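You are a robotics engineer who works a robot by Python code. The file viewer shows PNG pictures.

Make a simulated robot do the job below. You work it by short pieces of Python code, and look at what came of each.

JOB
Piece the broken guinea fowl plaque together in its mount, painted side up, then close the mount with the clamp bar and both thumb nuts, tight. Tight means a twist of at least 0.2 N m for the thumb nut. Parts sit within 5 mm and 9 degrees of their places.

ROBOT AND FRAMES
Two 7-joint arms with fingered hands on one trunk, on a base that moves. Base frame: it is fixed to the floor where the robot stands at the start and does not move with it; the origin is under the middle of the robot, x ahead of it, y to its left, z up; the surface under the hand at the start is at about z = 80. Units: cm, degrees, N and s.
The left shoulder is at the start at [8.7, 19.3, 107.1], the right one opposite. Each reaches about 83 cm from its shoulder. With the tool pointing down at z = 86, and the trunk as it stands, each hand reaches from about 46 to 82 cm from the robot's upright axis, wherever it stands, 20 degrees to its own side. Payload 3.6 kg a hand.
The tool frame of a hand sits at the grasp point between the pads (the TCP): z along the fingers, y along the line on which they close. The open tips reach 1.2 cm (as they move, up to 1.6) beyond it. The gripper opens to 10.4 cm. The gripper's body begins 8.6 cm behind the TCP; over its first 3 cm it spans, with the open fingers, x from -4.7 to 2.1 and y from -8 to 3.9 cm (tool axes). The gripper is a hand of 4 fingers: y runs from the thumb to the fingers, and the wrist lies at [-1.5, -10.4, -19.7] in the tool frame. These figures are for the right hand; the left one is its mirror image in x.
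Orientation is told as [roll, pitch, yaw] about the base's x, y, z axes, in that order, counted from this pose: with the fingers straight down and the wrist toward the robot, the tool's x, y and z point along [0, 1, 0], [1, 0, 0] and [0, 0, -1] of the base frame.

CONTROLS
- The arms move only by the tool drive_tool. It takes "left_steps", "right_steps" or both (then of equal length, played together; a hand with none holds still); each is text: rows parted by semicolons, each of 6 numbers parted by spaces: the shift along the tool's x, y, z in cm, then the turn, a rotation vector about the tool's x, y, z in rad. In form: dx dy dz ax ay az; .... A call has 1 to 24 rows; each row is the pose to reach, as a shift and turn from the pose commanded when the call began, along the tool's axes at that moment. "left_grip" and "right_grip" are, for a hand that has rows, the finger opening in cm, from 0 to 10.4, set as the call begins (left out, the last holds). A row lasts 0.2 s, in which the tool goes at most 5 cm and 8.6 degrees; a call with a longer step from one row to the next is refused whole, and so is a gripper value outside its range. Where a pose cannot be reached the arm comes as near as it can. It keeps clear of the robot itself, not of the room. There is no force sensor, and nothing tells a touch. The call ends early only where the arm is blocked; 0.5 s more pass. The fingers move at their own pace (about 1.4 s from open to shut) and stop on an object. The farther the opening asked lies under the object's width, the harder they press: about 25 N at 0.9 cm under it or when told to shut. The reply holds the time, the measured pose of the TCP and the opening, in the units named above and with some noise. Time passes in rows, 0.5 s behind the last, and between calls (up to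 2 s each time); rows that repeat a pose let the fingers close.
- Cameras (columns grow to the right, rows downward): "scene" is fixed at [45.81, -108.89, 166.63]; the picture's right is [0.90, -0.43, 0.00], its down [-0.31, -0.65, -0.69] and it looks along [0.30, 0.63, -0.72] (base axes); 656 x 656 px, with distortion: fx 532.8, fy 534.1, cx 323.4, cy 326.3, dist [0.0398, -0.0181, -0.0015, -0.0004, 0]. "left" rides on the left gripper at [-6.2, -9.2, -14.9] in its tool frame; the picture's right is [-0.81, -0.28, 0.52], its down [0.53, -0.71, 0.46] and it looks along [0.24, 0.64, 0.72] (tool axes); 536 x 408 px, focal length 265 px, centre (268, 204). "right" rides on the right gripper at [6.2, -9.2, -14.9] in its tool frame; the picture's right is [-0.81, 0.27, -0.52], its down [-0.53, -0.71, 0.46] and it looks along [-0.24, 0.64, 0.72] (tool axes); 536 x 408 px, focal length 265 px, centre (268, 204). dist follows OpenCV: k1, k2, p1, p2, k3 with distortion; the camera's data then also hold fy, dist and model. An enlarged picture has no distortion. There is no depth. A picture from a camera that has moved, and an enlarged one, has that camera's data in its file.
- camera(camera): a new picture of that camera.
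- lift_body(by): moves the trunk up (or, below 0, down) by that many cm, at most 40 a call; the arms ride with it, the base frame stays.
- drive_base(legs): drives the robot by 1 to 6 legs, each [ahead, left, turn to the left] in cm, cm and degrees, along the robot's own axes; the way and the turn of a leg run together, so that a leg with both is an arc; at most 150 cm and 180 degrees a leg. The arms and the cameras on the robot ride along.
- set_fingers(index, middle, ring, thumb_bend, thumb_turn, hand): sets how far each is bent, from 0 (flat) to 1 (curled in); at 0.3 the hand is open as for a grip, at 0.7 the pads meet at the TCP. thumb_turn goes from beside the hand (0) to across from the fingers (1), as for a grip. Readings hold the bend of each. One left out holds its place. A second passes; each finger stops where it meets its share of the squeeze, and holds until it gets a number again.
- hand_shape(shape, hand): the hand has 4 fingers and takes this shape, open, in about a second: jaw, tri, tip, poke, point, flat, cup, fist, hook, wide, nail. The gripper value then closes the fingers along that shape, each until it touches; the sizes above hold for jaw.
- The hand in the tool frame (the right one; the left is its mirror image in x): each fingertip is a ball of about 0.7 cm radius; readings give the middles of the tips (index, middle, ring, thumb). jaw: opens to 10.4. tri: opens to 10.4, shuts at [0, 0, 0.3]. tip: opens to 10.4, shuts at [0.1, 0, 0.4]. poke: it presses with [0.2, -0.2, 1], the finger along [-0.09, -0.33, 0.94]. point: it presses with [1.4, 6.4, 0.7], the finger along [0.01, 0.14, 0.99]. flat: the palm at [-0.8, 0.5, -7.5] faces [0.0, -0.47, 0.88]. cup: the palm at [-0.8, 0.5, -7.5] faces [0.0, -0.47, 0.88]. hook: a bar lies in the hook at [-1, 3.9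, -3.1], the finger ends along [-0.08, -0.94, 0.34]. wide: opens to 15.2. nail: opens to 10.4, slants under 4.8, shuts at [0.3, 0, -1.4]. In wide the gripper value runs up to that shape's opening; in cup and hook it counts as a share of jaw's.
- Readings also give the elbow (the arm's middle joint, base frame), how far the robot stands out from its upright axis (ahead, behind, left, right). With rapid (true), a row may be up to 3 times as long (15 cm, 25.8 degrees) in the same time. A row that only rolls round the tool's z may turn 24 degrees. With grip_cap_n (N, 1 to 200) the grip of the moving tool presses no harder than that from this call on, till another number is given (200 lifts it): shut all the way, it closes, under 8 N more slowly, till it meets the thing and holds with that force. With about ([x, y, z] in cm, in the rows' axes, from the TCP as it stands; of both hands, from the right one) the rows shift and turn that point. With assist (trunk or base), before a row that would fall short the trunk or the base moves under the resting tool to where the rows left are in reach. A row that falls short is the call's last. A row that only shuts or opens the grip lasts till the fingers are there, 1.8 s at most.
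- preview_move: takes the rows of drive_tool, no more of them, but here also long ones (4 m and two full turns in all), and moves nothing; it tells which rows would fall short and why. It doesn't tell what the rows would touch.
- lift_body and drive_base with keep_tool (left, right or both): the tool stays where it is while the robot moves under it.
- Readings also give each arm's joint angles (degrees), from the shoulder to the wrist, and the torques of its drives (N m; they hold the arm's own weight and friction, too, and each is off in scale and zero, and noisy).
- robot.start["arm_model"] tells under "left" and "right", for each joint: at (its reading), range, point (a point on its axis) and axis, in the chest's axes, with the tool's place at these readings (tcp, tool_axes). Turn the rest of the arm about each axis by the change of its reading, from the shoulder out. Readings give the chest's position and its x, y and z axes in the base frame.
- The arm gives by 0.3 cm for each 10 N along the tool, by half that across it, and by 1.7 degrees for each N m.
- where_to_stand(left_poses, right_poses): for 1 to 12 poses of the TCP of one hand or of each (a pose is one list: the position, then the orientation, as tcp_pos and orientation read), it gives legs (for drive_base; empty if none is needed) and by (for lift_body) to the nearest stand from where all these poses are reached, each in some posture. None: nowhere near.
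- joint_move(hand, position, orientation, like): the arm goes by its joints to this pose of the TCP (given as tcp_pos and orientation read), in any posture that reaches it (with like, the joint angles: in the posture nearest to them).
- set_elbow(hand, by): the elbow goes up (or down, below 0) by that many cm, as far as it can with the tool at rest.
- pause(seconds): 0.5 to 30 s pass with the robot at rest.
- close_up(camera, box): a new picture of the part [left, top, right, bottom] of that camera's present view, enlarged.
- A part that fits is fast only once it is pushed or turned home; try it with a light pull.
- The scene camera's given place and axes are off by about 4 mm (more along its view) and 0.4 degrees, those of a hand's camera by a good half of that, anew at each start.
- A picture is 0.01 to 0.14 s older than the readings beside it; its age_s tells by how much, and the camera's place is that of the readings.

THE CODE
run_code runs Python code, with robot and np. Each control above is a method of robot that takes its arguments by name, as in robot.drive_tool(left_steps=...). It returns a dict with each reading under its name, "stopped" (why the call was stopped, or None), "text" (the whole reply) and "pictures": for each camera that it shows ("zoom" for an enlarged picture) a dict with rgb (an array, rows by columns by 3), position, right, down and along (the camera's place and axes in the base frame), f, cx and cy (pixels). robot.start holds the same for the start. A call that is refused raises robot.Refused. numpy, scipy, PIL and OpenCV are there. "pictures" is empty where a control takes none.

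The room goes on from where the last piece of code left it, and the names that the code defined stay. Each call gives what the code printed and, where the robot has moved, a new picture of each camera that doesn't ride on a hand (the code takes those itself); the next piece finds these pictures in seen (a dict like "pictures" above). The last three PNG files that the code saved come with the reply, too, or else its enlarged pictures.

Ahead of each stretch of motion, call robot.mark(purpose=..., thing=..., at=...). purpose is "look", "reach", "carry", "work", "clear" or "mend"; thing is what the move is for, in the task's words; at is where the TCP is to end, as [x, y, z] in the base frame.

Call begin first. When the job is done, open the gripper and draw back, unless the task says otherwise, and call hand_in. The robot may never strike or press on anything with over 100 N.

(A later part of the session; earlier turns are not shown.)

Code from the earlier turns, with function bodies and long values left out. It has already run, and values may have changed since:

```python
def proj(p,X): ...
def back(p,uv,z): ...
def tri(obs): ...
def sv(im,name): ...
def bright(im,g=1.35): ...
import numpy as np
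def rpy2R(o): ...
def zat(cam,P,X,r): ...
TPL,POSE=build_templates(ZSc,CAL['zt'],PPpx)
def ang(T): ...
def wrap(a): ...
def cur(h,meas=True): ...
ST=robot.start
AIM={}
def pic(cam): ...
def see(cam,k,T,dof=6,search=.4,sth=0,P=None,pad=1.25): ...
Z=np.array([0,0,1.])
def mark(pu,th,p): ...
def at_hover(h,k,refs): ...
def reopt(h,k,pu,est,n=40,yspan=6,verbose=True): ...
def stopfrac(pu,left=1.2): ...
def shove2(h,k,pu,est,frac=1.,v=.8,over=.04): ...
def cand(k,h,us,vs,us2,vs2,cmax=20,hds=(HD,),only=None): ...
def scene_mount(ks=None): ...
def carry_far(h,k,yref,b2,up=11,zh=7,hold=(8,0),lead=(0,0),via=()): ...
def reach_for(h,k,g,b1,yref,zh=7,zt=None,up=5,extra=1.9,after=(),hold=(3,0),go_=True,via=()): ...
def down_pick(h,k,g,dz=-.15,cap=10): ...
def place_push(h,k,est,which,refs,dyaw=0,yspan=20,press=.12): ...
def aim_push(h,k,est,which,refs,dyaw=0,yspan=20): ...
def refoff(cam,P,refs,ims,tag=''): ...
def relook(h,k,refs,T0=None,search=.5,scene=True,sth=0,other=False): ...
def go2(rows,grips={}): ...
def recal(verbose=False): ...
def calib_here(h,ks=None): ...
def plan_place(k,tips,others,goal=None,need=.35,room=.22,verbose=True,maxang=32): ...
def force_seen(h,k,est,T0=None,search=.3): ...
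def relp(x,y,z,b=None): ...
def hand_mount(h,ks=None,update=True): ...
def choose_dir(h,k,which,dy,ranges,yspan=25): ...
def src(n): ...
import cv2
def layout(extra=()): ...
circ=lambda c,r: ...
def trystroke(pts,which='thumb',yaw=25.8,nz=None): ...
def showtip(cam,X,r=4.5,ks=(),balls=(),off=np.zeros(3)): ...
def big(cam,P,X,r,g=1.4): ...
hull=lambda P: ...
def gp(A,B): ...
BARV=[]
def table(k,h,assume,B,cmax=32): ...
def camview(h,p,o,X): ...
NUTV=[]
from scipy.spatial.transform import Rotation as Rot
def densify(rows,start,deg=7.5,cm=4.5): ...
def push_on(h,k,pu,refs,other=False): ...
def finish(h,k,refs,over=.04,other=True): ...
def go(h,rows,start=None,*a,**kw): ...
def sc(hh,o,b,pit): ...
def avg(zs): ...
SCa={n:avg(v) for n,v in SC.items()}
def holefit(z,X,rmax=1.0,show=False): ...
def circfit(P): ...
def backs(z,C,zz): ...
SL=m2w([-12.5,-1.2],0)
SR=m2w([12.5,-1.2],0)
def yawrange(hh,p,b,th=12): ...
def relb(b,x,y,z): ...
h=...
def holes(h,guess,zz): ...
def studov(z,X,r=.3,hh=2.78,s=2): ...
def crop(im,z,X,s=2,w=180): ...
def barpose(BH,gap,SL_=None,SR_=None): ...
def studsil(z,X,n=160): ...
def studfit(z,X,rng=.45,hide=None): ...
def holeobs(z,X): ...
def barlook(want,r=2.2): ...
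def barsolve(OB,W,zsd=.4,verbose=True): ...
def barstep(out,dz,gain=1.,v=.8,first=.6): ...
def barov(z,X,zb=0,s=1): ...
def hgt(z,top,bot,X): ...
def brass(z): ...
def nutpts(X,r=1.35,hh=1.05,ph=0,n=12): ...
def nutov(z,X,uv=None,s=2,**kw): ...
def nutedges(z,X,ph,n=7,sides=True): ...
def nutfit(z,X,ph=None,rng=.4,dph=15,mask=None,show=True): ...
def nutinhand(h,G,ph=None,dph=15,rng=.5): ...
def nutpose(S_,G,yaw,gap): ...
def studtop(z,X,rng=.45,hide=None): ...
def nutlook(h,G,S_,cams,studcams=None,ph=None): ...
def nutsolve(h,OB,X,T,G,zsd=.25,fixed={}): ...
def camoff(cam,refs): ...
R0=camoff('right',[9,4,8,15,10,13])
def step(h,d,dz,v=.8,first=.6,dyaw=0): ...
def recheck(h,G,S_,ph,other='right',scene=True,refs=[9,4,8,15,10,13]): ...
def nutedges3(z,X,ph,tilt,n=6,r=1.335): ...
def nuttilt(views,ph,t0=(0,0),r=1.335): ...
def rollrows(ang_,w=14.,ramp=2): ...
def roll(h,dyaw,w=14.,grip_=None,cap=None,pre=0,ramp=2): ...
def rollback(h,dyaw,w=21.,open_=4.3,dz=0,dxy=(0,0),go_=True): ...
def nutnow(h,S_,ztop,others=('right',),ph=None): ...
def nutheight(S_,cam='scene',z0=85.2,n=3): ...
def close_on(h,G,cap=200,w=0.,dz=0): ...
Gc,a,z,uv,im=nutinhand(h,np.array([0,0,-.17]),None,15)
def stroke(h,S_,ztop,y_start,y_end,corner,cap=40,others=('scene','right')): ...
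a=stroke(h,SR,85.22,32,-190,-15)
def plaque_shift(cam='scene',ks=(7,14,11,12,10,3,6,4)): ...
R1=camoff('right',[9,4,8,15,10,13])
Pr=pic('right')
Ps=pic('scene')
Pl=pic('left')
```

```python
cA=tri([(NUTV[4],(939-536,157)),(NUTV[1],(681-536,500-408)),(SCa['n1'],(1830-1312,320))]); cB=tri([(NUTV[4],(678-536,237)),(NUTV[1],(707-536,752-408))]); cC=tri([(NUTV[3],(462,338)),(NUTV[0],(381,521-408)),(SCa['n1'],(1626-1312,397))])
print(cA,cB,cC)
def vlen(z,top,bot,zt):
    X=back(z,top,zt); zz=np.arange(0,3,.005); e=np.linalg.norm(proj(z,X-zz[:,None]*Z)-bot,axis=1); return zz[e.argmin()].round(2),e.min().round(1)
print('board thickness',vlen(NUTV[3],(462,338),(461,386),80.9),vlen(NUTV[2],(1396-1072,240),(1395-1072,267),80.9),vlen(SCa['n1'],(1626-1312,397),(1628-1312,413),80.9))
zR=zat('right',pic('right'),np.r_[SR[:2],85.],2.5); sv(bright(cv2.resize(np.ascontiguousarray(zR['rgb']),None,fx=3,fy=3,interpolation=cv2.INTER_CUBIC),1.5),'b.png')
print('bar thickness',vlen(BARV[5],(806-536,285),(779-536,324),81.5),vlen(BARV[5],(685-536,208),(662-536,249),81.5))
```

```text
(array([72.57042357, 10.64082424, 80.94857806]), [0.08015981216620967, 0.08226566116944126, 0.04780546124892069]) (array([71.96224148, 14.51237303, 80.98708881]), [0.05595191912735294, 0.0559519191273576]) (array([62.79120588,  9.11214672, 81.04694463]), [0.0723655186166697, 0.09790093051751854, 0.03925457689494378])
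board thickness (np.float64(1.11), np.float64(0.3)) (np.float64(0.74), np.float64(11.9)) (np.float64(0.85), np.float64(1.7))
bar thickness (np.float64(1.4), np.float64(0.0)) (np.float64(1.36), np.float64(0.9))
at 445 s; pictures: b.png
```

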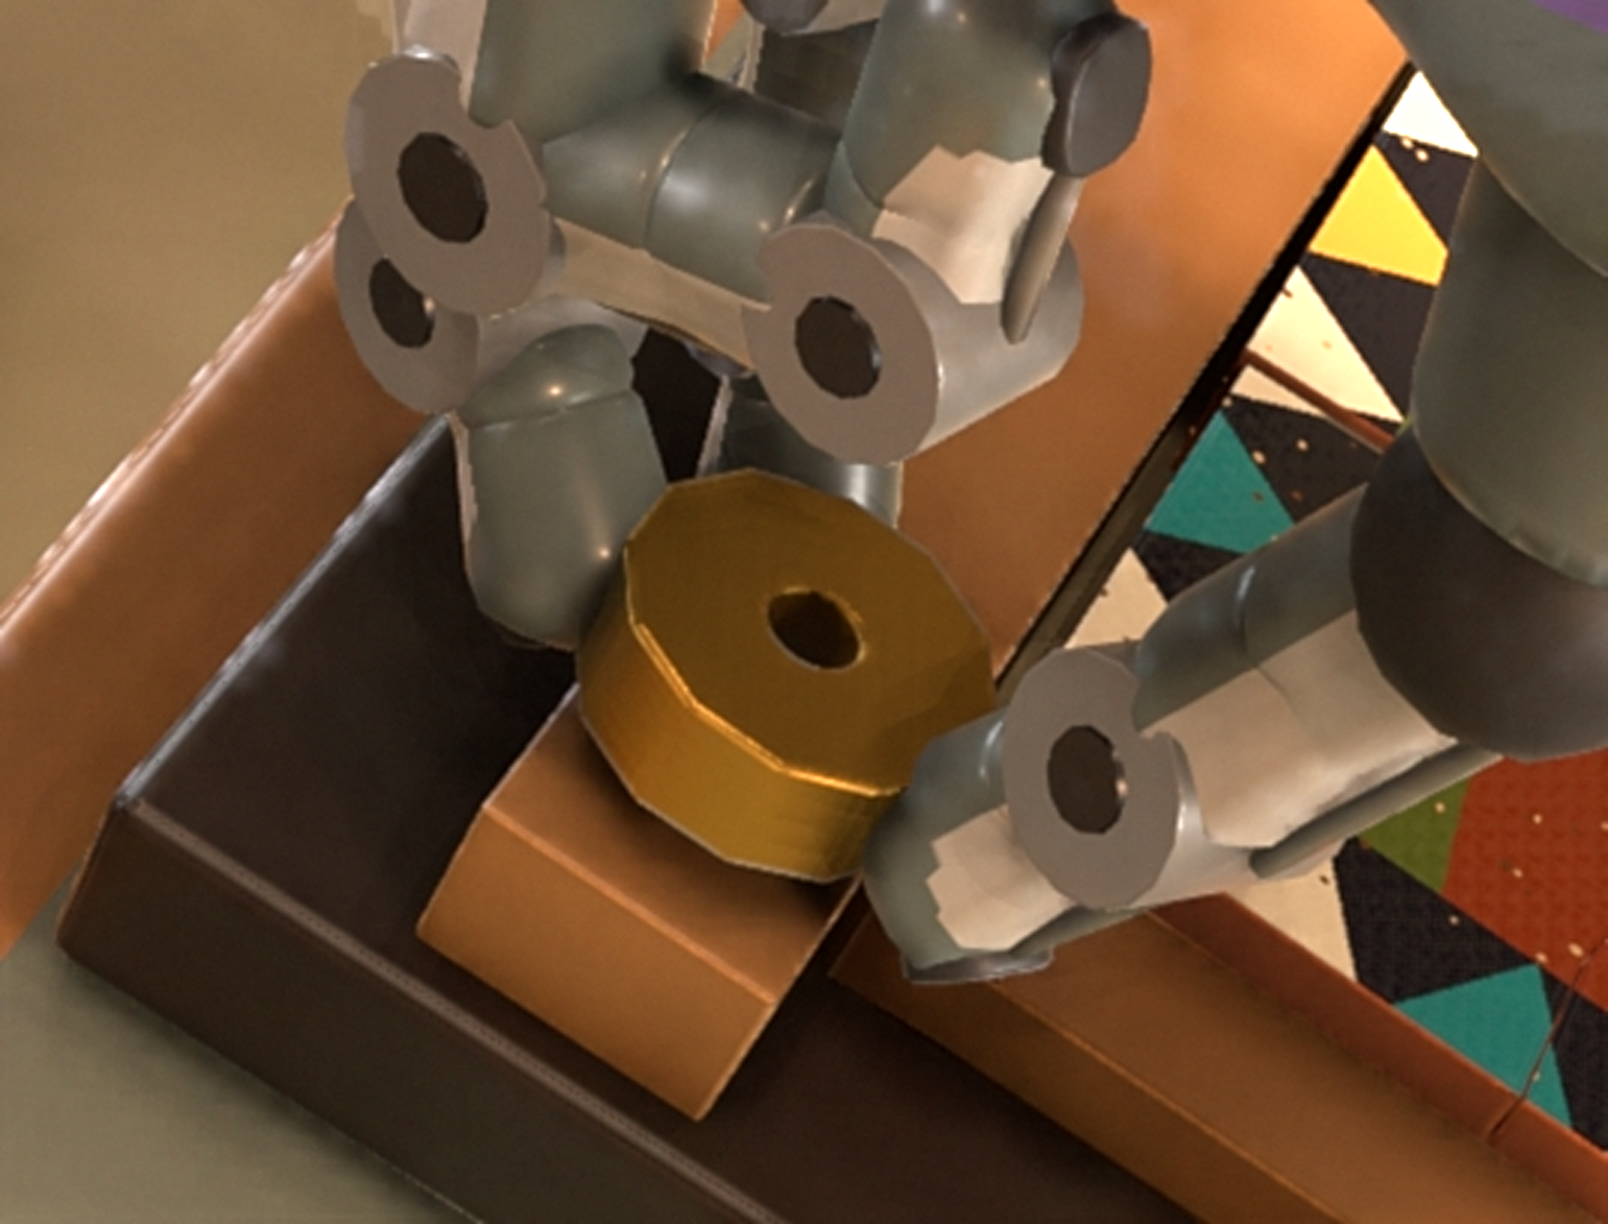

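```python
SR[:2]+=[.09,-.03]
def stroke(h,S_,ztop,y_start,y_end,corner,cap=9,others=('scene','right'),dxy=(0,0),dz=0,w=14.):
    y0=AIM[h][1][2]; ys=corner+15+30*np.floor((y_start-corner-15)/30); rollback(h,ys-y0,dxy=dxy,dz=dz)
    P=pic(h); p,o=cur(h); X=np.r_[S_[:2],ztop]; z=zat(h,P,X-Z*.5,2.2); uv,a,q,im=nutfit(z,X,None,rng=.6); G=(back(z,uv,ztop)-p)@rpy2R(o); print('  free nut: corner %.1f q %.2f in hand'%(a,q),G.round(2))
    for c in others: nutheight(S_,c,z0=ztop)
    if np.abs(G[:2]).max()>.45: raise RuntimeError('off centre')
    rel0=(a-o[2])%30; roll(h,y_end-AIM[h][1][2],w=w,pre=3,grip_=0.,cap=cap)
    Gc,a2,z,uv,im2=nutinhand(h,np.array([0,0,-.2]),None,15); print('  corner relative to the hand: %.1f (before %.1f); free nut would be at %.1f'%((a2-ST[h+'_orientation'][2])%30,rel0,wrap((rel0+ST[h+'_orientation'][2])*12)/12))
    for c in others: nutheight(S_,c,z0=ztop)
    sv(bright(np.hstack([im,im2]),1.5),'a.png'); return a2
a=stroke(h,SR,85.15,36,-190,-4,dxy=(0,-.2),dz=-.05); plaque_shift()
```

```text
t=448.9 left [ 57.19 -29.32  84.99] [ 0.1 -0.2 10.8] err [-0.11  0.22 -0.01] [ 0.1 -0.1 -0.2] open 4.28 q [ 115    3 -117  127   40  -92  127] elb [ 54.  -4. 115.]
   None [12.37, 0.76, 5.12, 1.76, -0.62, -0.17, 0.08]
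  free nut: corner 0.0 q 1.68 in hand [ 0.16  0.18 -0.16]
  scene: nut top z 85.25 (miss 0.1 px, hole r 0.30 sd 0.008)
  right: nut top z 85.03 (miss 0.7 px, hole r 0.30 sd 0.011)
t=454.3 left [ 57.17 -28.98  84.98] [  -0.4   -0.3 -190.1] err [-0.13  0.56 -0.02] [-0.4 -0.2 -0.1] open 1.76 q [ 115   -6 -114   78  -56   89   51] elb [ 55.  -9. 116.]
   None [[-0.85, 1.29, 0.54], [0.95, 1.65, 0.44], [2.55, -0.38, -6.53], [0.06, -1.82, 0.25]] [12.98, -1.73, 6.6, 0.41, 0.97, -0.85, -0.34]
  nut in hand [ 0.08 -0.2  -0.2 ] corner -1.5 q 1.34
  corner relative to the hand: 8.6 (before 19.2); free nut would be at 9.1
  scene: nut top z 85.22 (miss 0.1 px, hole r 0.32 sd 0.005)
  right: nut top z 85.18 (miss 3.2 px, hole r 0.32 sd 0.009)
   scene {10: [0.09, -0.05, 0.33], 6: [0.01, -0.05, 0.4], 4: [0.08, -0.02, 0.22]}
at 454 s; pictures: scene, a.png
```

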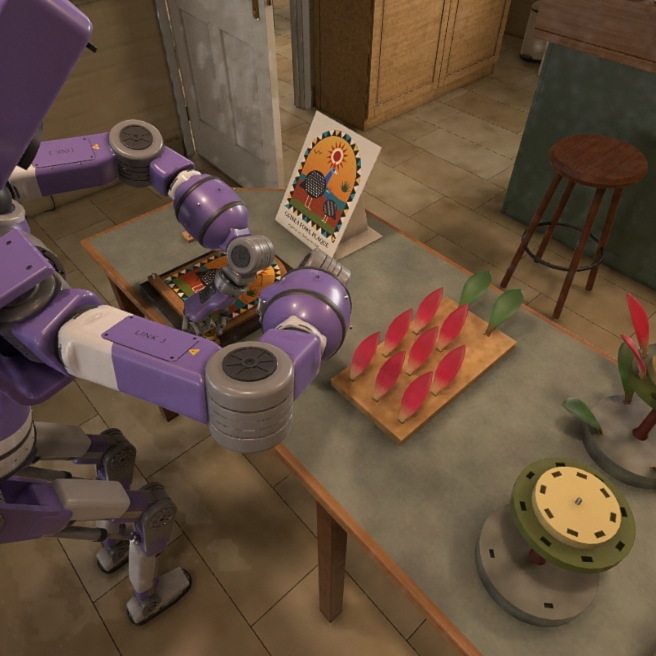

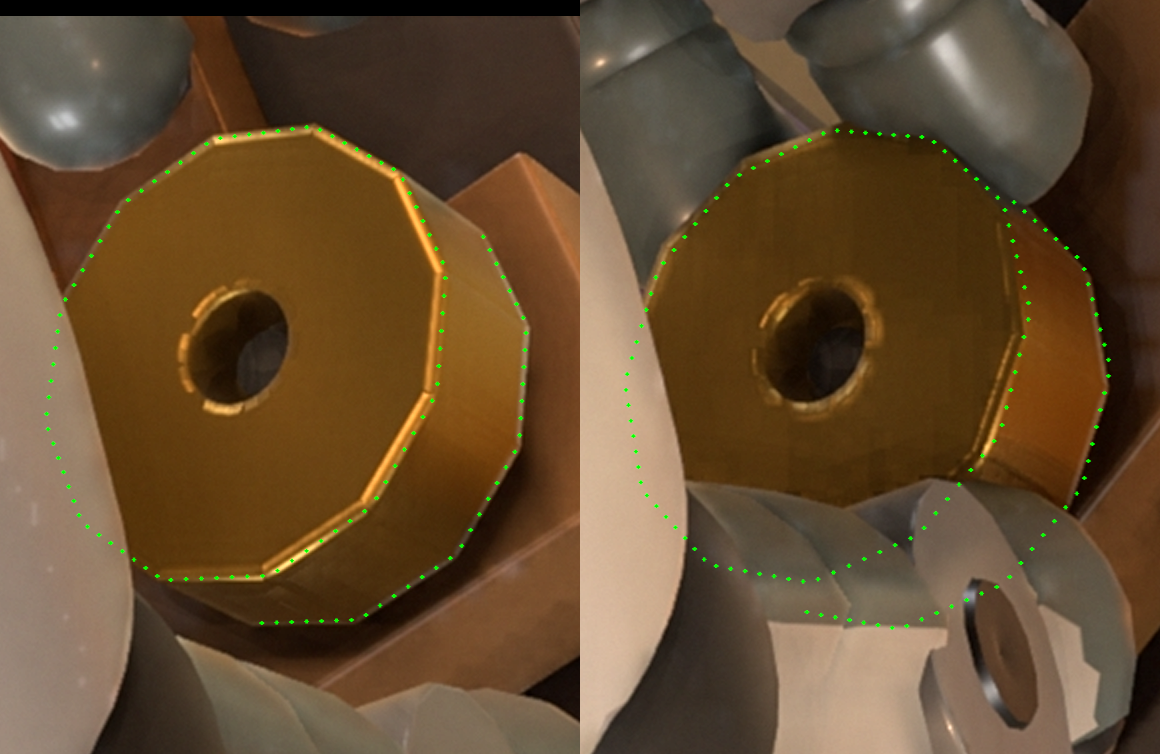

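```python
AM=robot.start['arm_model']['left']; print(AM.keys() if isinstance(AM,dict) else type(AM))
print(str(AM)[:1500])
```

```text
dict_keys(['at', 'range', 'point', 'axis', 'slides', 'tcp', 'tool_axes'])
{'at': [111.62, 56.93, -33.2, 133.31, 79.15, -115.17, 61.09], 'range': [[-66.0, 170.0], [-23.0, 147.0], [-147.0, 147.0], [2.0, 144.0], [-164.0, 164.0], [-115.0, 115.0], [-172.0, 172.0]], 'point': [[2.0, 12.46, 0.0], [2.0, 19.26, 0.0], [6.75, 27.1, 1.88], [18.17, 44.54, 9.03], [17.07, 38.42, 16.43], [11.95, 22.9, 27.23], [17.15, 22.9, 25.46]], 'axis': [[0.0, -1.0, 0.0], [-0.3684, 0.0, 0.9297], [-0.5072, -0.838, -0.201], [0.8536, -0.4565, -0.2508], [0.2618, 0.7922, -0.5512], [-0.2815, -0.4836, -0.8288], [-0.9468, -0.0001, 0.3217]], 'slides': [False, False, False, False, False, False, False], 'tcp': [31.68, 21.4, 16.8], 'tool_axes': [[-0.0002, 1.0, -0.0002], [0.8268, 0.0002, 0.5626], [0.5626, 0.0, -0.8268]]}
at 454 s; pictures: none, as the robot has not moved
```

```python
def fk(h,q):
    M=robot.start['arm_model'][h]; Rr=np.eye(3); t=np.zeros(3); pts=[]; ax=[]
    for i in range(7):
        p_=Rr@M['point'][i]+t; a=Rr@M['axis'][i]; pts.append(p_); ax.append(a); Ri=Rot.from_rotvec(a/np.linalg.norm(a)*np.radians(q[i]-M['at'][i])).as_matrix(); Rr=Ri@Rr; t=Ri@(t-p_)+p_
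    tcp_=Rr@M['tcp']+t; Rt=Rr@np.array(M['tool_axes']).T
    return (np.array(pts)-tcp_)@Rt,np.array(ax)@Rt
def twist(h,q,tau):
    P_,A_=fk(h,q); J=np.c_[np.cross(A_,-P_)/100,A_]   # torque = J @ [force, moment] in tool axes at the TCP
    Jw=J[4:]; u,s,vt=np.linalg.svd(Jw[:,:3].T); c=vt[-1]; c=c/(c@Jw[:,5]); return c@np.array(tau)[4:],c,s[-1],(c@Jw[:,3:5])
LOG=[('start, loose on stud',[104,5,-108,125,39,-106,126],[12.06,-0.07,5.56,2.36,-0.67,-0.21,0.08]),('same',[104,5,-109,124,38,-104,127],[11.78,0.51,5.35,2.74,-0.74,-0.15,0.12]),('pressed',[104,5,-109,124,38,-104,127],[10.71,-0.24,4.28,1.49,-0.42,0.04,0.02]),
('end 1',[119,-5,-119,80,-49,81,54],[13.67,0.16,5.79,0.33,0.8,-0.38,-0.13]),('open',[119,4,-120,129,39,-86,125],[12.4,0.87,4.86,1.34,-0.65,-0.14,0.07]),('end 2',[115,-3,-113,80,-55,86,57],[14.7,-0.5,6.48,-0.22,0.64,-0.29,-0.16]),
('open',[109,0,-112,122,47,-105,139],[11.77,-0.14,5.24,1.61,-0.5,-0.42,0.1]),('end 3',[117,-7,-116,79,-54,88,50],[14.65,-0.07,5.91,-0.73,0.35,-0.01,-0.08]),('open',[115,3,-117,127,40,-92,127],[12.37,0.76,5.12,1.76,-0.62,-0.17,0.08]),('end 4',[115,-6,-114,78,-56,89,51],[12.98,-1.73,6.6,0.41,0.97,-0.85,-0.34])]
for n,q,tau in LOG:
    m,c,s,ct=twist('left',q,tau); print('%-22s twist %.3f'%(n,m),c.round(2),'res %.4f'%s,ct.round(2))
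T_=[]
for i in range(8): r=robot.camera(camera='left'); T_.append(r.get('left_joint torques'))
print(T_)
```

```text
start, loose on stud   twist 0.002 [-0.17  0.1  -1.17] res 0.0000 [-0.08  0.53]
same                   twist -0.025 [-0.17  0.1  -1.16] res 0.0000 [-0.08  0.53]
pressed                twist 0.054 [-0.17  0.1  -1.16] res 0.0000 [-0.08  0.53]
end 1                  twist 0.037 [-0.04  0.19 -1.11] res 0.0000 [-0.08  0.53]
open                   twist 0.016 [-0.17  0.1  -1.11] res 0.0000 [-0.08  0.53]
end 2                  twist 0.101 [-0.03  0.19 -1.12] res 0.0000 [-0.08  0.53]
open                   twist -0.046 [-0.19  0.06 -1.17] res 0.0000 [-0.08  0.53]
end 3                  twist 0.068 [-0.06  0.19 -1.12] res 0.0000 [-0.08  0.53]
open                   twist -0.002 [-0.17  0.1  -1.12] res 0.0000 [-0.08  0.53]
end 4                  twist 0.169 [-0.05  0.19 -1.12] res 0.0000 [-0.08  0.53]
[None, None, None, None, None, None, None, None]
at 454 s; pictures: none, as the robot has not moved
```

```python
def wmom(h,q,tau):
    P_,A_=fk(h,q); return np.linalg.solve(A_[4:],np.array(tau)[4:]),P_[5]
for n,q,tau in LOG:
    M,Wp=wmom('left',q,tau); print('%-22s'%n,M.round(2),Wp.round(1))
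Mg=np.mean([wmom('left',q,tau)[0] for n,q,tau in LOG if n in('open',)],0); print(Mg)
def load(h,q=None,tau=None):
    q=ST[h+'_joint angles'] if q is None else q; tau=ST[h+'_joint torques'] if tau is None else tau; M,Wp=wmom(h,q,tau); r=-Wp/100; M=M-Mg
    Fy=-M[0]/r[2]; Fx=M[1]/r[2]; return np.round([Fx,Fy],1),round(M[2]-(r[0]*Fy-r[1]*Fx),3)
for n,q,tau in LOG: print('%-22s'%n,'force on the nut (tool x,y), twist',load('left',q,tau))
```

```text
start, loose on stud   [-0.67 -0.23  0.07] [  1.5 -10.4 -19.7]
same                   [-0.68 -0.33  0.1 ] [  1.5 -10.4 -19.7]
pressed                [-0.32 -0.24  0.16] [  1.5 -10.4 -19.7]
end 1                  [-0.45  0.71 -0.37] [  1.5 -10.4 -19.7]
open                   [-0.62 -0.25  0.1 ] [  1.5 -10.4 -19.7]
end 2                  [-0.39  0.57 -0.23] [  1.5 -10.4 -19.7]
open                   [-0.64 -0.14 -0.02] [  1.5 -10.4 -19.7]
end 3                  [-0.26  0.24 -0.08] [  1.5 -10.4 -19.7]
open                   [-0.6  -0.24  0.08] [  1.5 -10.4 -19.7]
end 4                  [-0.22  1.22 -0.5 ] [  1.5 -10.4 -19.7]
[-0.61753833 -0.20796954  0.05235409]
start, loose on stud   force on the nut (tool x,y), twist (array([-0.1,  0.3]), np.float64(0.013))
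same                   force on the nut (tool x,y), twist (array([-0.6,  0.3]), np.float64(-0.014))
pressed                force on the nut (tool x,y), twist (array([-0.2, -1.5]), np.float64(0.064))
end 1                  force on the nut (tool x,y), twist (array([ 4.7, -0.9]), np.float64(0.048))
open                   force on the nut (tool x,y), twist (array([-0.2,  0. ]), np.float64(0.026))
end 2                  force on the nut (tool x,y), twist (array([ 4. , -1.2]), np.float64(0.112))
open                   force on the nut (tool x,y), twist (array([0.4, 0.1]), np.float64(-0.035))
end 3                  force on the nut (tool x,y), twist (array([ 2.2, -1.8]), np.float64(0.078))
open                   force on the nut (tool x,y), twist (array([-0.1, -0.1]), np.float64(0.009))
end 4                  force on the nut (tool x,y), twist (array([ 7.3, -2. ]), np.float64(0.18))
at 454 s; pictures: none, as the robot has not moved
```

```python
mark('work','thumb nut: tighten it',AIM[h][0])
rollback(h,85,dxy=(0,.17)); print(load(h))
P=pic(h); p,o=cur(h); X=np.r_[SR[:2],85.12]; z=zat(h,P,X-Z*.5,2.2); uv,a0,q,im=nutfit(z,X,None,rng=.6); G=(back(z,uv,X[2])-p)@rpy2R(o); print('free nut: corner %.1f q %.2f in hand'%(a0,q),G.round(2)); nutheight(SR); nutheight(SR,'right'); sv(bright(im,1.5),'a.png')
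```

```text
t=456.4 left [ 57.08 -29.35  85.  ] [ 3.000e-01 -1.000e-01 -1.051e+02] err [-0.22  0.02 -0.  ] [ 0.3 -0.  -0.1] open 4.37 q [ 112   22 -109  106  -71   43  129] elb [ 50.   5. 115.]
   None [13.92, 1.24, 6.06, 1.92, 0.26, -0.32, 0.04]
(array([ 1.1, -0.8]), np.float64(-0.005))
free nut: corner -9.8 q 1.91 in hand [ 0.05 -0.24 -0.12]
  scene: nut top z 85.18 (miss 4.6 px, hole r 0.60 sd 0.179)
  right: nut top z 85.23 (miss 4.5 px, hole r 0.29 sd 0.023)
at 456 s; pictures: scene, a.png
```

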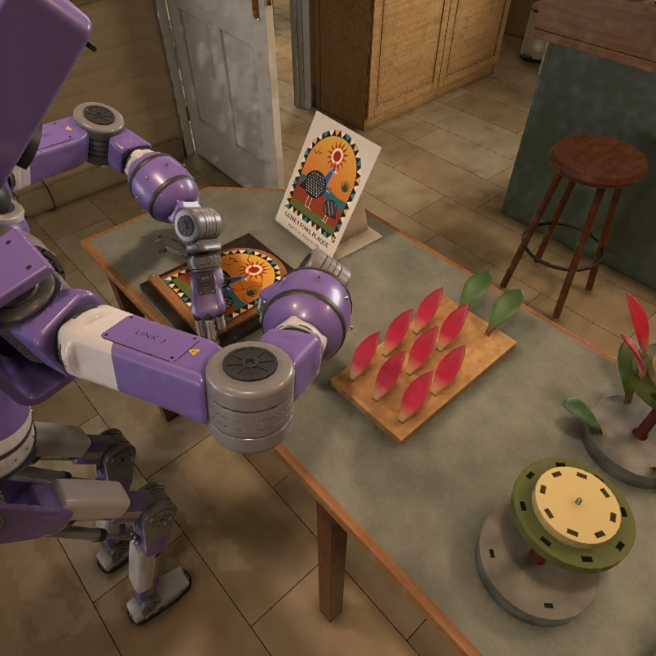

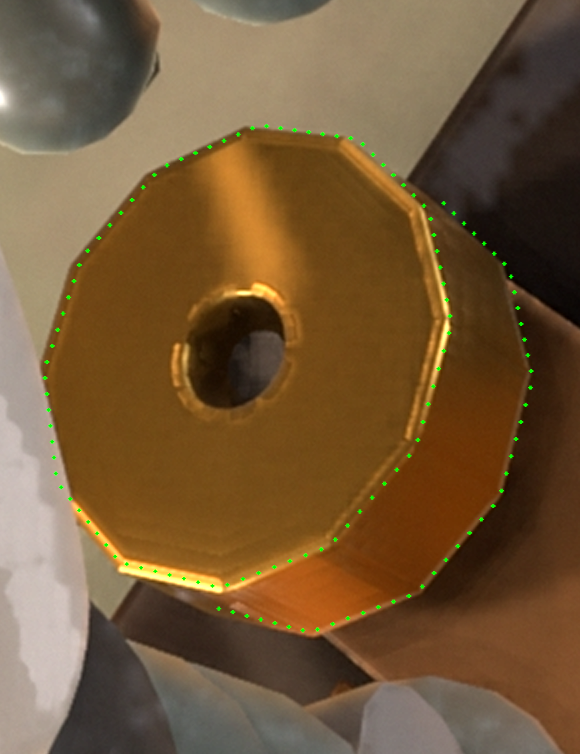

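```python
def nutphase(h,S_,ztop,cams,ph=None):
    out=[]; ims=[]
    for c in cams:
        X=np.r_[S_[:2],ztop]; z=zat(c,pic(c),X-Z*.5,2.2); uv,a,q,im=nutfit(z,X,ph,rng=.5); out.append((c,a,round(float(q),2))); ims.append(im)
    print('  corner',out); sv(bright(np.hstack(ims),1.5),'a.png'); return out
close_on(h,np.array([.02,-.17]),cap=40); roll(h,-45,w=9.,pre=2); print(load(h)); nutphase(h,SR,85.12,['left','right']); plaque_shift()
```

```text
t=457.8 left [ 57.2  -29.13  84.89] [ 1.00e-01 -1.00e-01 -1.05e+02] err [-0.16  0.08 -0.11] [ 0.1 -0.   0. ] open 1.94 q [ 112   22 -109  106  -71   43  128] elb [ 50.   5. 114.]
   [[-0.89, 1.5, 0.39], [0.85, 1.62, 0.4], [2.52, -0.71, -5.62], [0.06, -1.78, 0.34]] [15.09, 1.84, 6.35, 0.99, 0.01, -0.21, 0.06]
t=460.1 left [ 57.09 -29.03  84.99] [ 0.0e+00 -1.0e-01 -1.5e+02] err [-0.27  0.18 -0.01] [ 0. -0.  0.] open 1.54 q [ 108    9 -104   87  -60   75   84] elb [ 52.  -1. 113.]
   None [[-0.78, 1.4, 0.47], [1.03, 1.54, 0.39], [2.5, -0.39, -6.67], [0.03, -1.68, 0.26]] [16.84, 0.8, 6.93, 0.3, 0.23, 0.06, 0.0]
(array([ 0.9, -1.9]), np.float64(0.036))
  corner [('left', np.float64(-18.0), 1.33), ('right', np.float64(3.75), 1.24)]
   scene {7: [0.09, -0.02, 0.15], 14: [0.05, -0.0, 0.21], 10: [0.09, -0.05, 0.33], 3: [0.08, -0.04, 0.0], 4: [0.08, -0.02, 0.24]}
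at 460 s; pictures: scene, a.png
```

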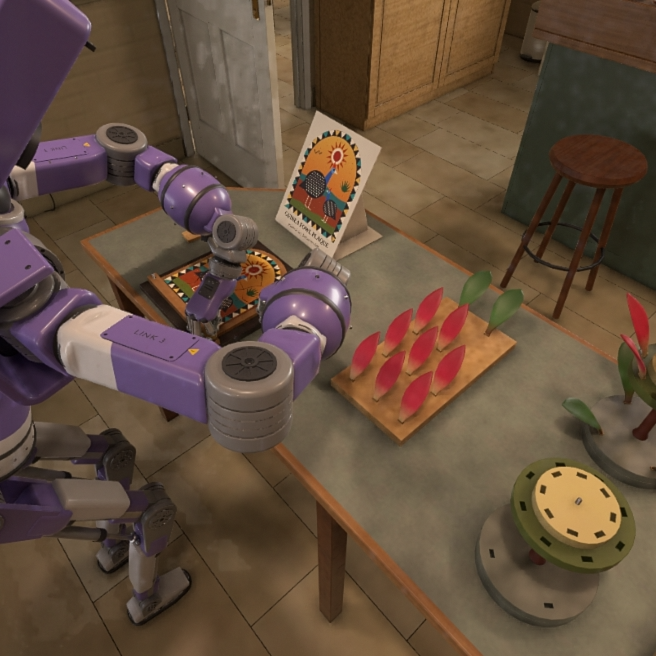

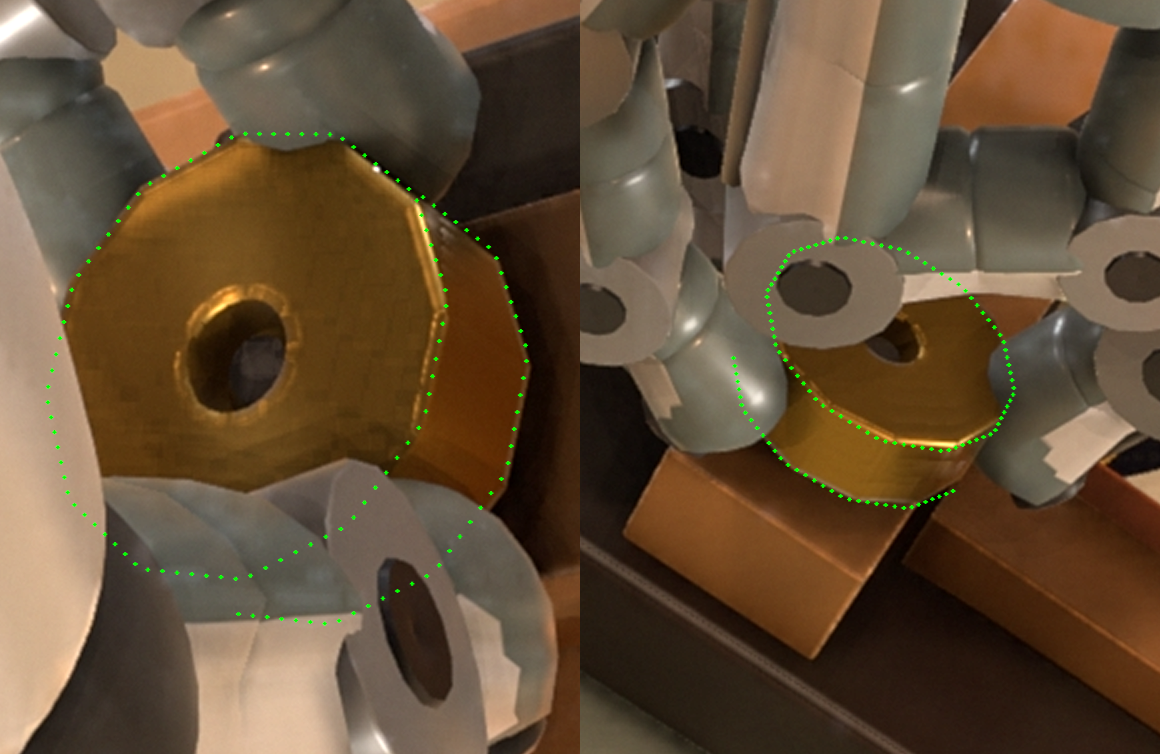

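```python
mark('work','thumb nut: screw it down',AIM[h][0])
roll(h,-40,w=14.); print(load(h))
def stroke(h,S_,ztop,y_start,y_end,cap=12,others=('scene',),dxy=(0,0),dz=0,w=17.):
    rollback(h,y_start-AIM[h][1][2],dxy=dxy,dz=dz,w=23.); print('  ',load(h))
    P=pic(h); p,o=cur(h); X=np.r_[S_[:2],ztop]; z=zat(h,P,X-Z*.5,2.2); uv,a,q,im=nutfit(z,X,None,rng=.6); G=(back(z,uv,ztop)-p)@rpy2R(o); print('  free nut: corner %.1f q %.2f in hand'%(a,q),G.round(2))
    for c in others: nutheight(S_,c,z0=ztop)
    if np.abs(G[:2]).max()>.45: raise RuntimeError('off centre')
    rel0=(a-o[2])%30; roll(h,y_end-AIM[h][1][2],w=w,pre=3,grip_=0.,cap=cap); print('  force, twist',load(h))
    Gc,a2,z,uv,im2=nutinhand(h,np.array([0,0,-.15]),None,15); print('  corner relative to the hand: %.1f (before %.1f)'%((a2-ST[h+'_orientation'][2])%30,rel0))
    for c in others: nutheight(S_,c,z0=ztop)
    sv(bright(np.hstack([im,im2]),1.5),'a.png'); return a2
print(AIM[h]); a=stroke(h,SR,85.15,38,-190,dxy=np.array([57.3,-29.36])-AIM[h][0][:2])
```

```text
t=461.5 left [ 57.22 -29.04  84.97] [-1.0e-01 -3.0e-01 -1.9e+02] err [-0.14  0.17 -0.03] [-0.1 -0.2  0. ] open 1.52 q [ 106   -3 -102   78  -67   98   56] elb [ 54.  -8. 112.]
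   None [[-0.92, 1.37, 0.4], [0.78, 1.65, 0.43], [2.5, -0.39, -6.67], [0.2, -1.73, 0.18]] [14.93, -1.02, 6.45, 0.88, 0.26, 0.06, -0.08]
(array([ 1.7, -1.9]), np.float64(0.102))
(array([ 57.35956084, -29.20835935,  85.00088928]), array([ 0.0e+00, -7.0e-02, -1.9e+02]))
t=466.6 left [ 57.12 -29.18  85.03] [ 0.2  0.1 37.9] err [-0.18  0.18  0.03] [ 0.2  0.2 -0.1] open 4.51 q [ 107   -2 -110  118   50 -109  144] elb [ 54.  -7. 112.]
   None [11.68, -0.55, 5.12, 1.88, -0.43, -0.29, 0.02]
   (array([ 0.2, -0.6]), np.float64(0.06))
  free nut: corner -9.0 q 1.81 in hand [-0.08 -0.12 -0.12]
  scene: nut top z 85.18 (miss 0.4 px, hole r 0.30 sd 0.014)
t=471.8 left [ 57.16 -29.18  85.03] [  -0.3    0.  -190.2] err [-0.14  0.18  0.03] [-0.3  0.1 -0.2] open 1.75 q [ 120   -8 -119   79  -50   85   48] elb [ 55. -10. 118.]
   None [[-0.78, 1.48, 0.42], [0.94, 1.53, 0.44], [2.55, -0.41, -6.62], [-0.23, -1.81, 0.31]] [14.25, 0.52, 4.95, 0.05, 0.42, 0.16, -0.16]
  force, twist (array([ 2.2, -0.9]), np.float64(0.192))
  nut in hand [-0.12 -0.12 -0.15] corner -5.25 q 1.23
  corner relative to the hand: 4.9 (before 13.1)
  scene: nut top z 85.15 (miss 0.1 px, hole r 0.32 sd 0.014)
at 472 s; pictures: scene, a.png
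```

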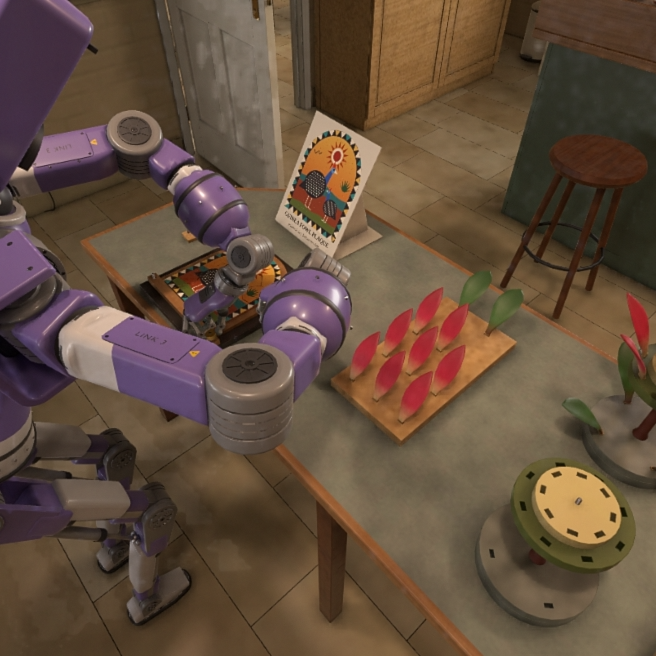

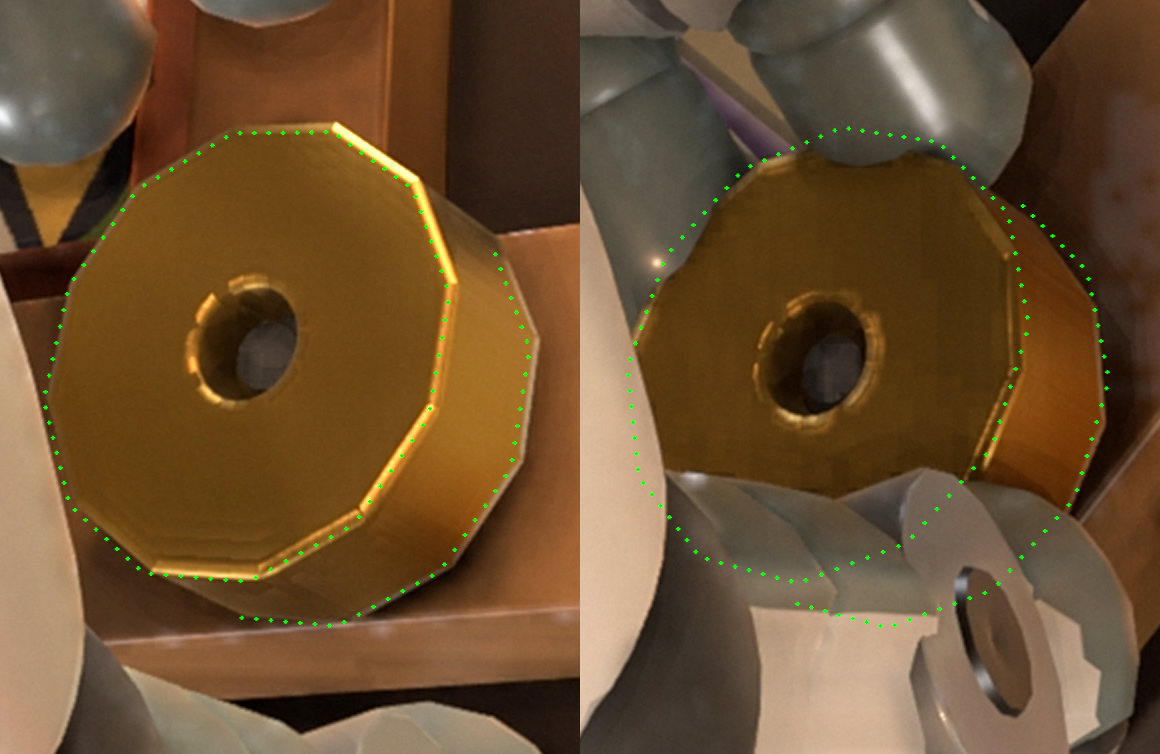

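```python
mark('work','thumb nut: tighten it',AIM[h][0])
rollback(h,80,dxy=(0,.1),dz=-.05); print(load(h))
P=pic(h); p,o=cur(h); X=np.r_[SR[:2],85.08]; z=zat(h,P,X-Z*.5,2.2); uv,a0,q,im=nutfit(z,X,None,rng=.6); G=(back(z,uv,X[2])-p)@rpy2R(o); print('free nut: corner %.1f q %.2f in hand'%(a0,q),G.round(2)); sv(bright(im,1.5),'b.png')
close_on(h,np.clip(G[:2]*.7,-.25,.25),cap=40); roll(h,-45,w=9.,pre=2); print(load(h)); nutphase(h,SR,85.08,['left','right']); plaque_shift()
```

```text
t=473.9 left [ 57.11 -29.01  84.92] [-3.000e-01 -1.000e-01 -1.097e+02] err [-0.19  0.25 -0.03] [-0.3 -0.   0.3] open 4.14 q [ 120   18 -118  104  -57   39  116] elb [ 51.   3. 118.]
   None [14.81, 1.11, 6.13, 1.11, 0.38, -0.19, 0.02]
(array([ 0.7, -0.1]), np.float64(0.049))
free nut: corner -15.0 q 1.88 in hand [ 0.12  0.09 -0.16]
t=474.6 left [ 57.3  -29.11  84.96] [  -0.3   -0.2 -110. ] err [-0.06  0.24  0.01] [-0.3 -0.1  0. ] open 2.29 q [ 120   18 -118  104  -57   40  116] elb [ 51.   4. 118.]
   [[-0.91, 2.03, 0.4], [0.9, 1.78, 0.39], [2.48, -0.71, -5.59], [0.0, -2.01, 0.25]] [14.37, 0.95, 5.97, 0.86, 0.29, -0.11, 0.05]
t=477.0 left [ 57.29 -29.27  84.92] [ 3.000e-01 -1.000e-01 -1.548e+02] err [-0.07  0.08 -0.03] [ 0.3 -0.   0.2] open 1.36 q [ 114    6 -110   86  -53   73   77] elb [ 53.  -3. 115.]
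   None [[-1.08, 1.48, 0.42], [0.97, 1.32, 0.43], [2.55, -0.42, -6.5], [-0.44, -1.66, 0.35]] [14.98, 2.16, 5.22, 1.7, 0.78, 1.45, 0.19]
(array([-4.5,  2.3]), np.float64(0.102))
  corner [('left', np.float64(-4.5), 1.32), ('right', np.float64(0.75), 1.08)]
   scene {7: [0.09, -0.02, 0.16], 14: [0.05, -0.0, 0.2], 10: [0.09, -0.05, 0.34], 3: [0.08, -0.04, 0.05], 6: [0.02, -0.06, 0.37], 4: [0.08, -0.02, 0.25]}
at 477 s; pictures: scene, b.png, a.png
```

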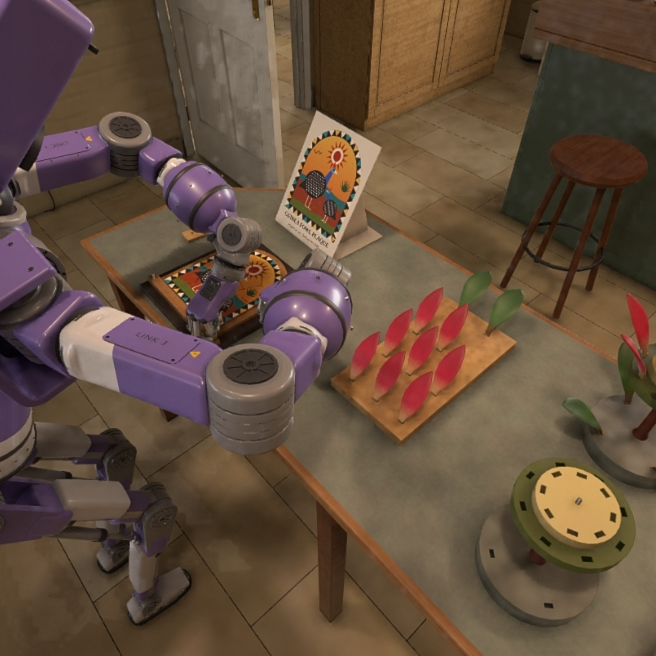

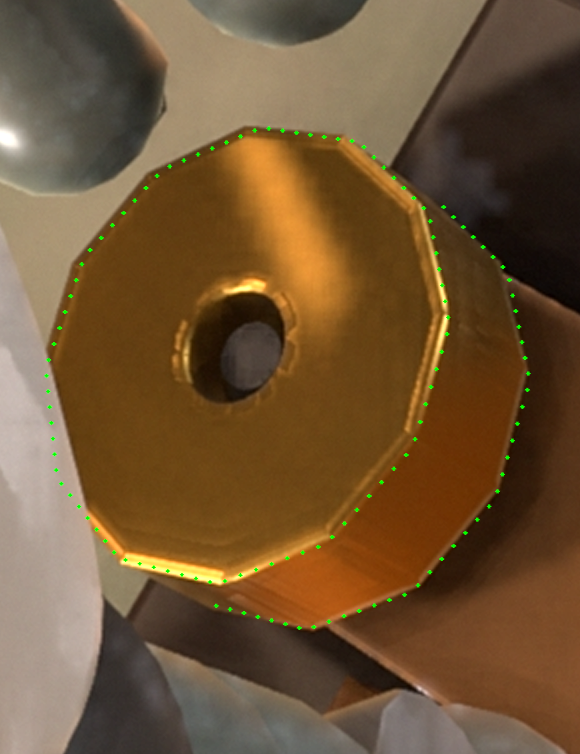

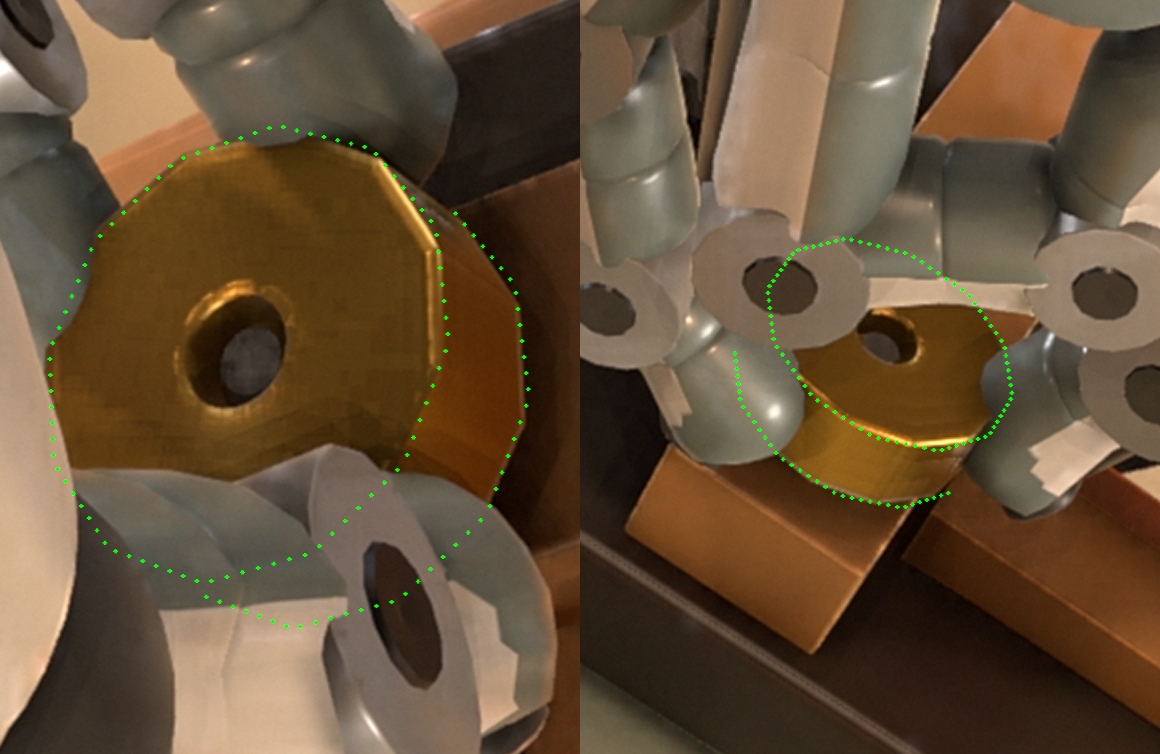

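```python
import inspect
print(Mg); print(AIM['left'], SR, SL)
for k,v in ST.items():
    if k.startswith('left'): print(k,v)
print(load('left'))
Ps=pic('scene'); zs=zat('scene',Ps,np.r_[SR[:2],85.],5); Pl=pic('left'); zl=zat('left',Pl,np.r_[SR[:2],84.8],3.5); Pr=pic('right'); zr=zat('right',Pr,np.r_[SR[:2],84.8],4)
ims=[cv2.resize(np.ascontiguousarray(z['rgb']),(600,600)) for z in (zs,zl,zr)]
sv(bright(np.hstack(ims),1.3),'a.png')
```

```text
[-0.61753833 -0.20796954  0.05235409]
(array([ 57.3551328 , -29.35060583,  84.95097026]), array([ 0.00e+00, -7.00e-02, -1.55e+02])) [ 57.16169194 -29.23388854  82.18696232] [51.00714929 -4.92303204 82.18696232]
left_tcp_pos [57.29, -29.27, 84.92]
left_orientation [0.3, -0.1, -154.8]
left_opening 1.36
left_shape tri
left_bend [0.63, 0.66, 1.0, 0.63, 1.0]
left_fingertips [[-1.08, 1.48, 0.42], [0.97, 1.32, 0.43], [2.55, -0.42, -6.5], [-0.44, -1.66, 0.35]]
left_joint angles [113.9, 5.6, -110.5, 85.8, -52.8, 73.0, 76.9]
left_joint torques [14.98, 2.16, 5.22, 1.7, 0.78, 1.45, 0.19]
left_elbow [53.46, -2.83, 115.25]
left joints allow a turn about the tool's z of [310.0, -70.0]
(array([-4.5,  2.3]), np.float64(0.102))
at 477 s; pictures: a.png
```

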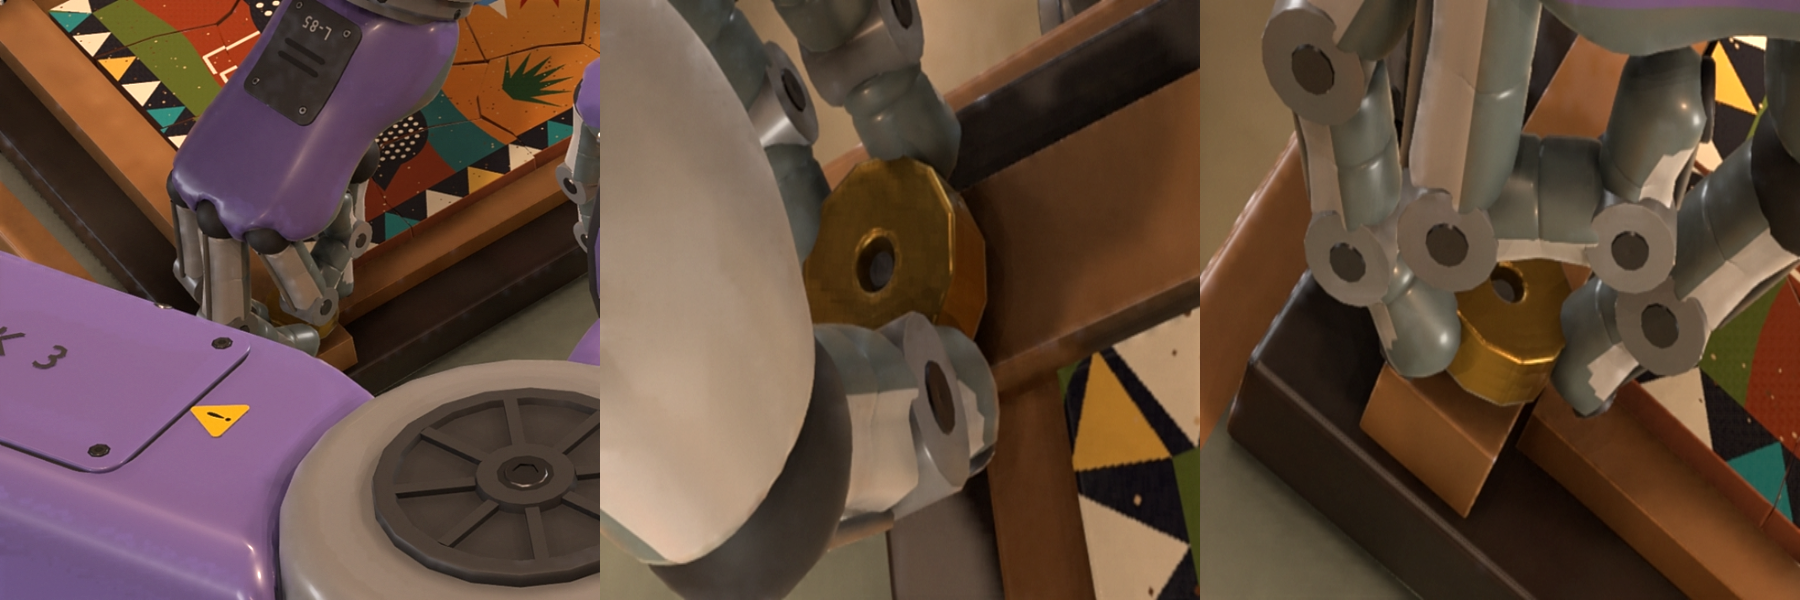

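```python
r=robot.camera(camera='right'); print([k for k in r.keys()]); print(r['text'][:600])
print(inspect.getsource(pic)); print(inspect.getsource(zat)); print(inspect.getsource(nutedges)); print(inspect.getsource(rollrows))
```

```text
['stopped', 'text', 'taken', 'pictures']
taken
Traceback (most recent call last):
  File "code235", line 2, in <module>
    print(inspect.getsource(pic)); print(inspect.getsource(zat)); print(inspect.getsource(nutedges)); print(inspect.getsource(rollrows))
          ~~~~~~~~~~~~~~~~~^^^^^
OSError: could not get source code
at 477 s; pictures: none, as the robot has not moved
```

```python
h='left'; XR=np.r_[SR[:2],85.1]
def snap2(X,cams=('right','left'),w=2.0):
    return [zat(c,pic(c),X-Z*.4,w) for c in cams]
def rect(z,X,w=2.0,n=500):
    g=np.linspace(-w,w,n); Q=np.stack([X[0]-g[:,None]+0*g[None],X[1]-g[None]+0*g[:,None],np.full((n,n),X[2])],-1); uv=proj(z,Q.reshape(-1,3)).reshape(n,n,2).astype(np.float32)
    im=cv2.remap(np.ascontiguousarray(z['rgb']),uv[...,0],uv[...,1],cv2.INTER_CUBIC); return im
B0=snap2(XR)
mark('work','thumb nut',AIM[h][0]); roll(h,-22,w=8.); print(load(h))
B1=snap2(XR)
sv(bright(np.vstack([np.hstack([rect(z,XR) for z in B0]),np.hstack([rect(z,XR) for z in B1])]),1.6),'a.png')
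```

```text
t=478.3 left [ 57.35 -29.45  84.92] [   0.2   -0.2 -176.7] err [-0.01 -0.1  -0.03] [ 0.2 -0.1  0.3] open 1.34 q [ 114   -2 -111   80  -55   85   61] elb [ 54.  -7. 115.]
   None [[-1.01, 1.55, 0.33], [1.13, 1.17, 0.44], [2.55, -0.42, -6.5], [-0.44, -1.66, 0.35]] [15.11, 1.27, 4.88, 0.86, 0.43, 1.41, 0.03]
(array([-3.2,  2.2]), np.float64(0.242))
at 478 s; pictures: scene, a.png
```

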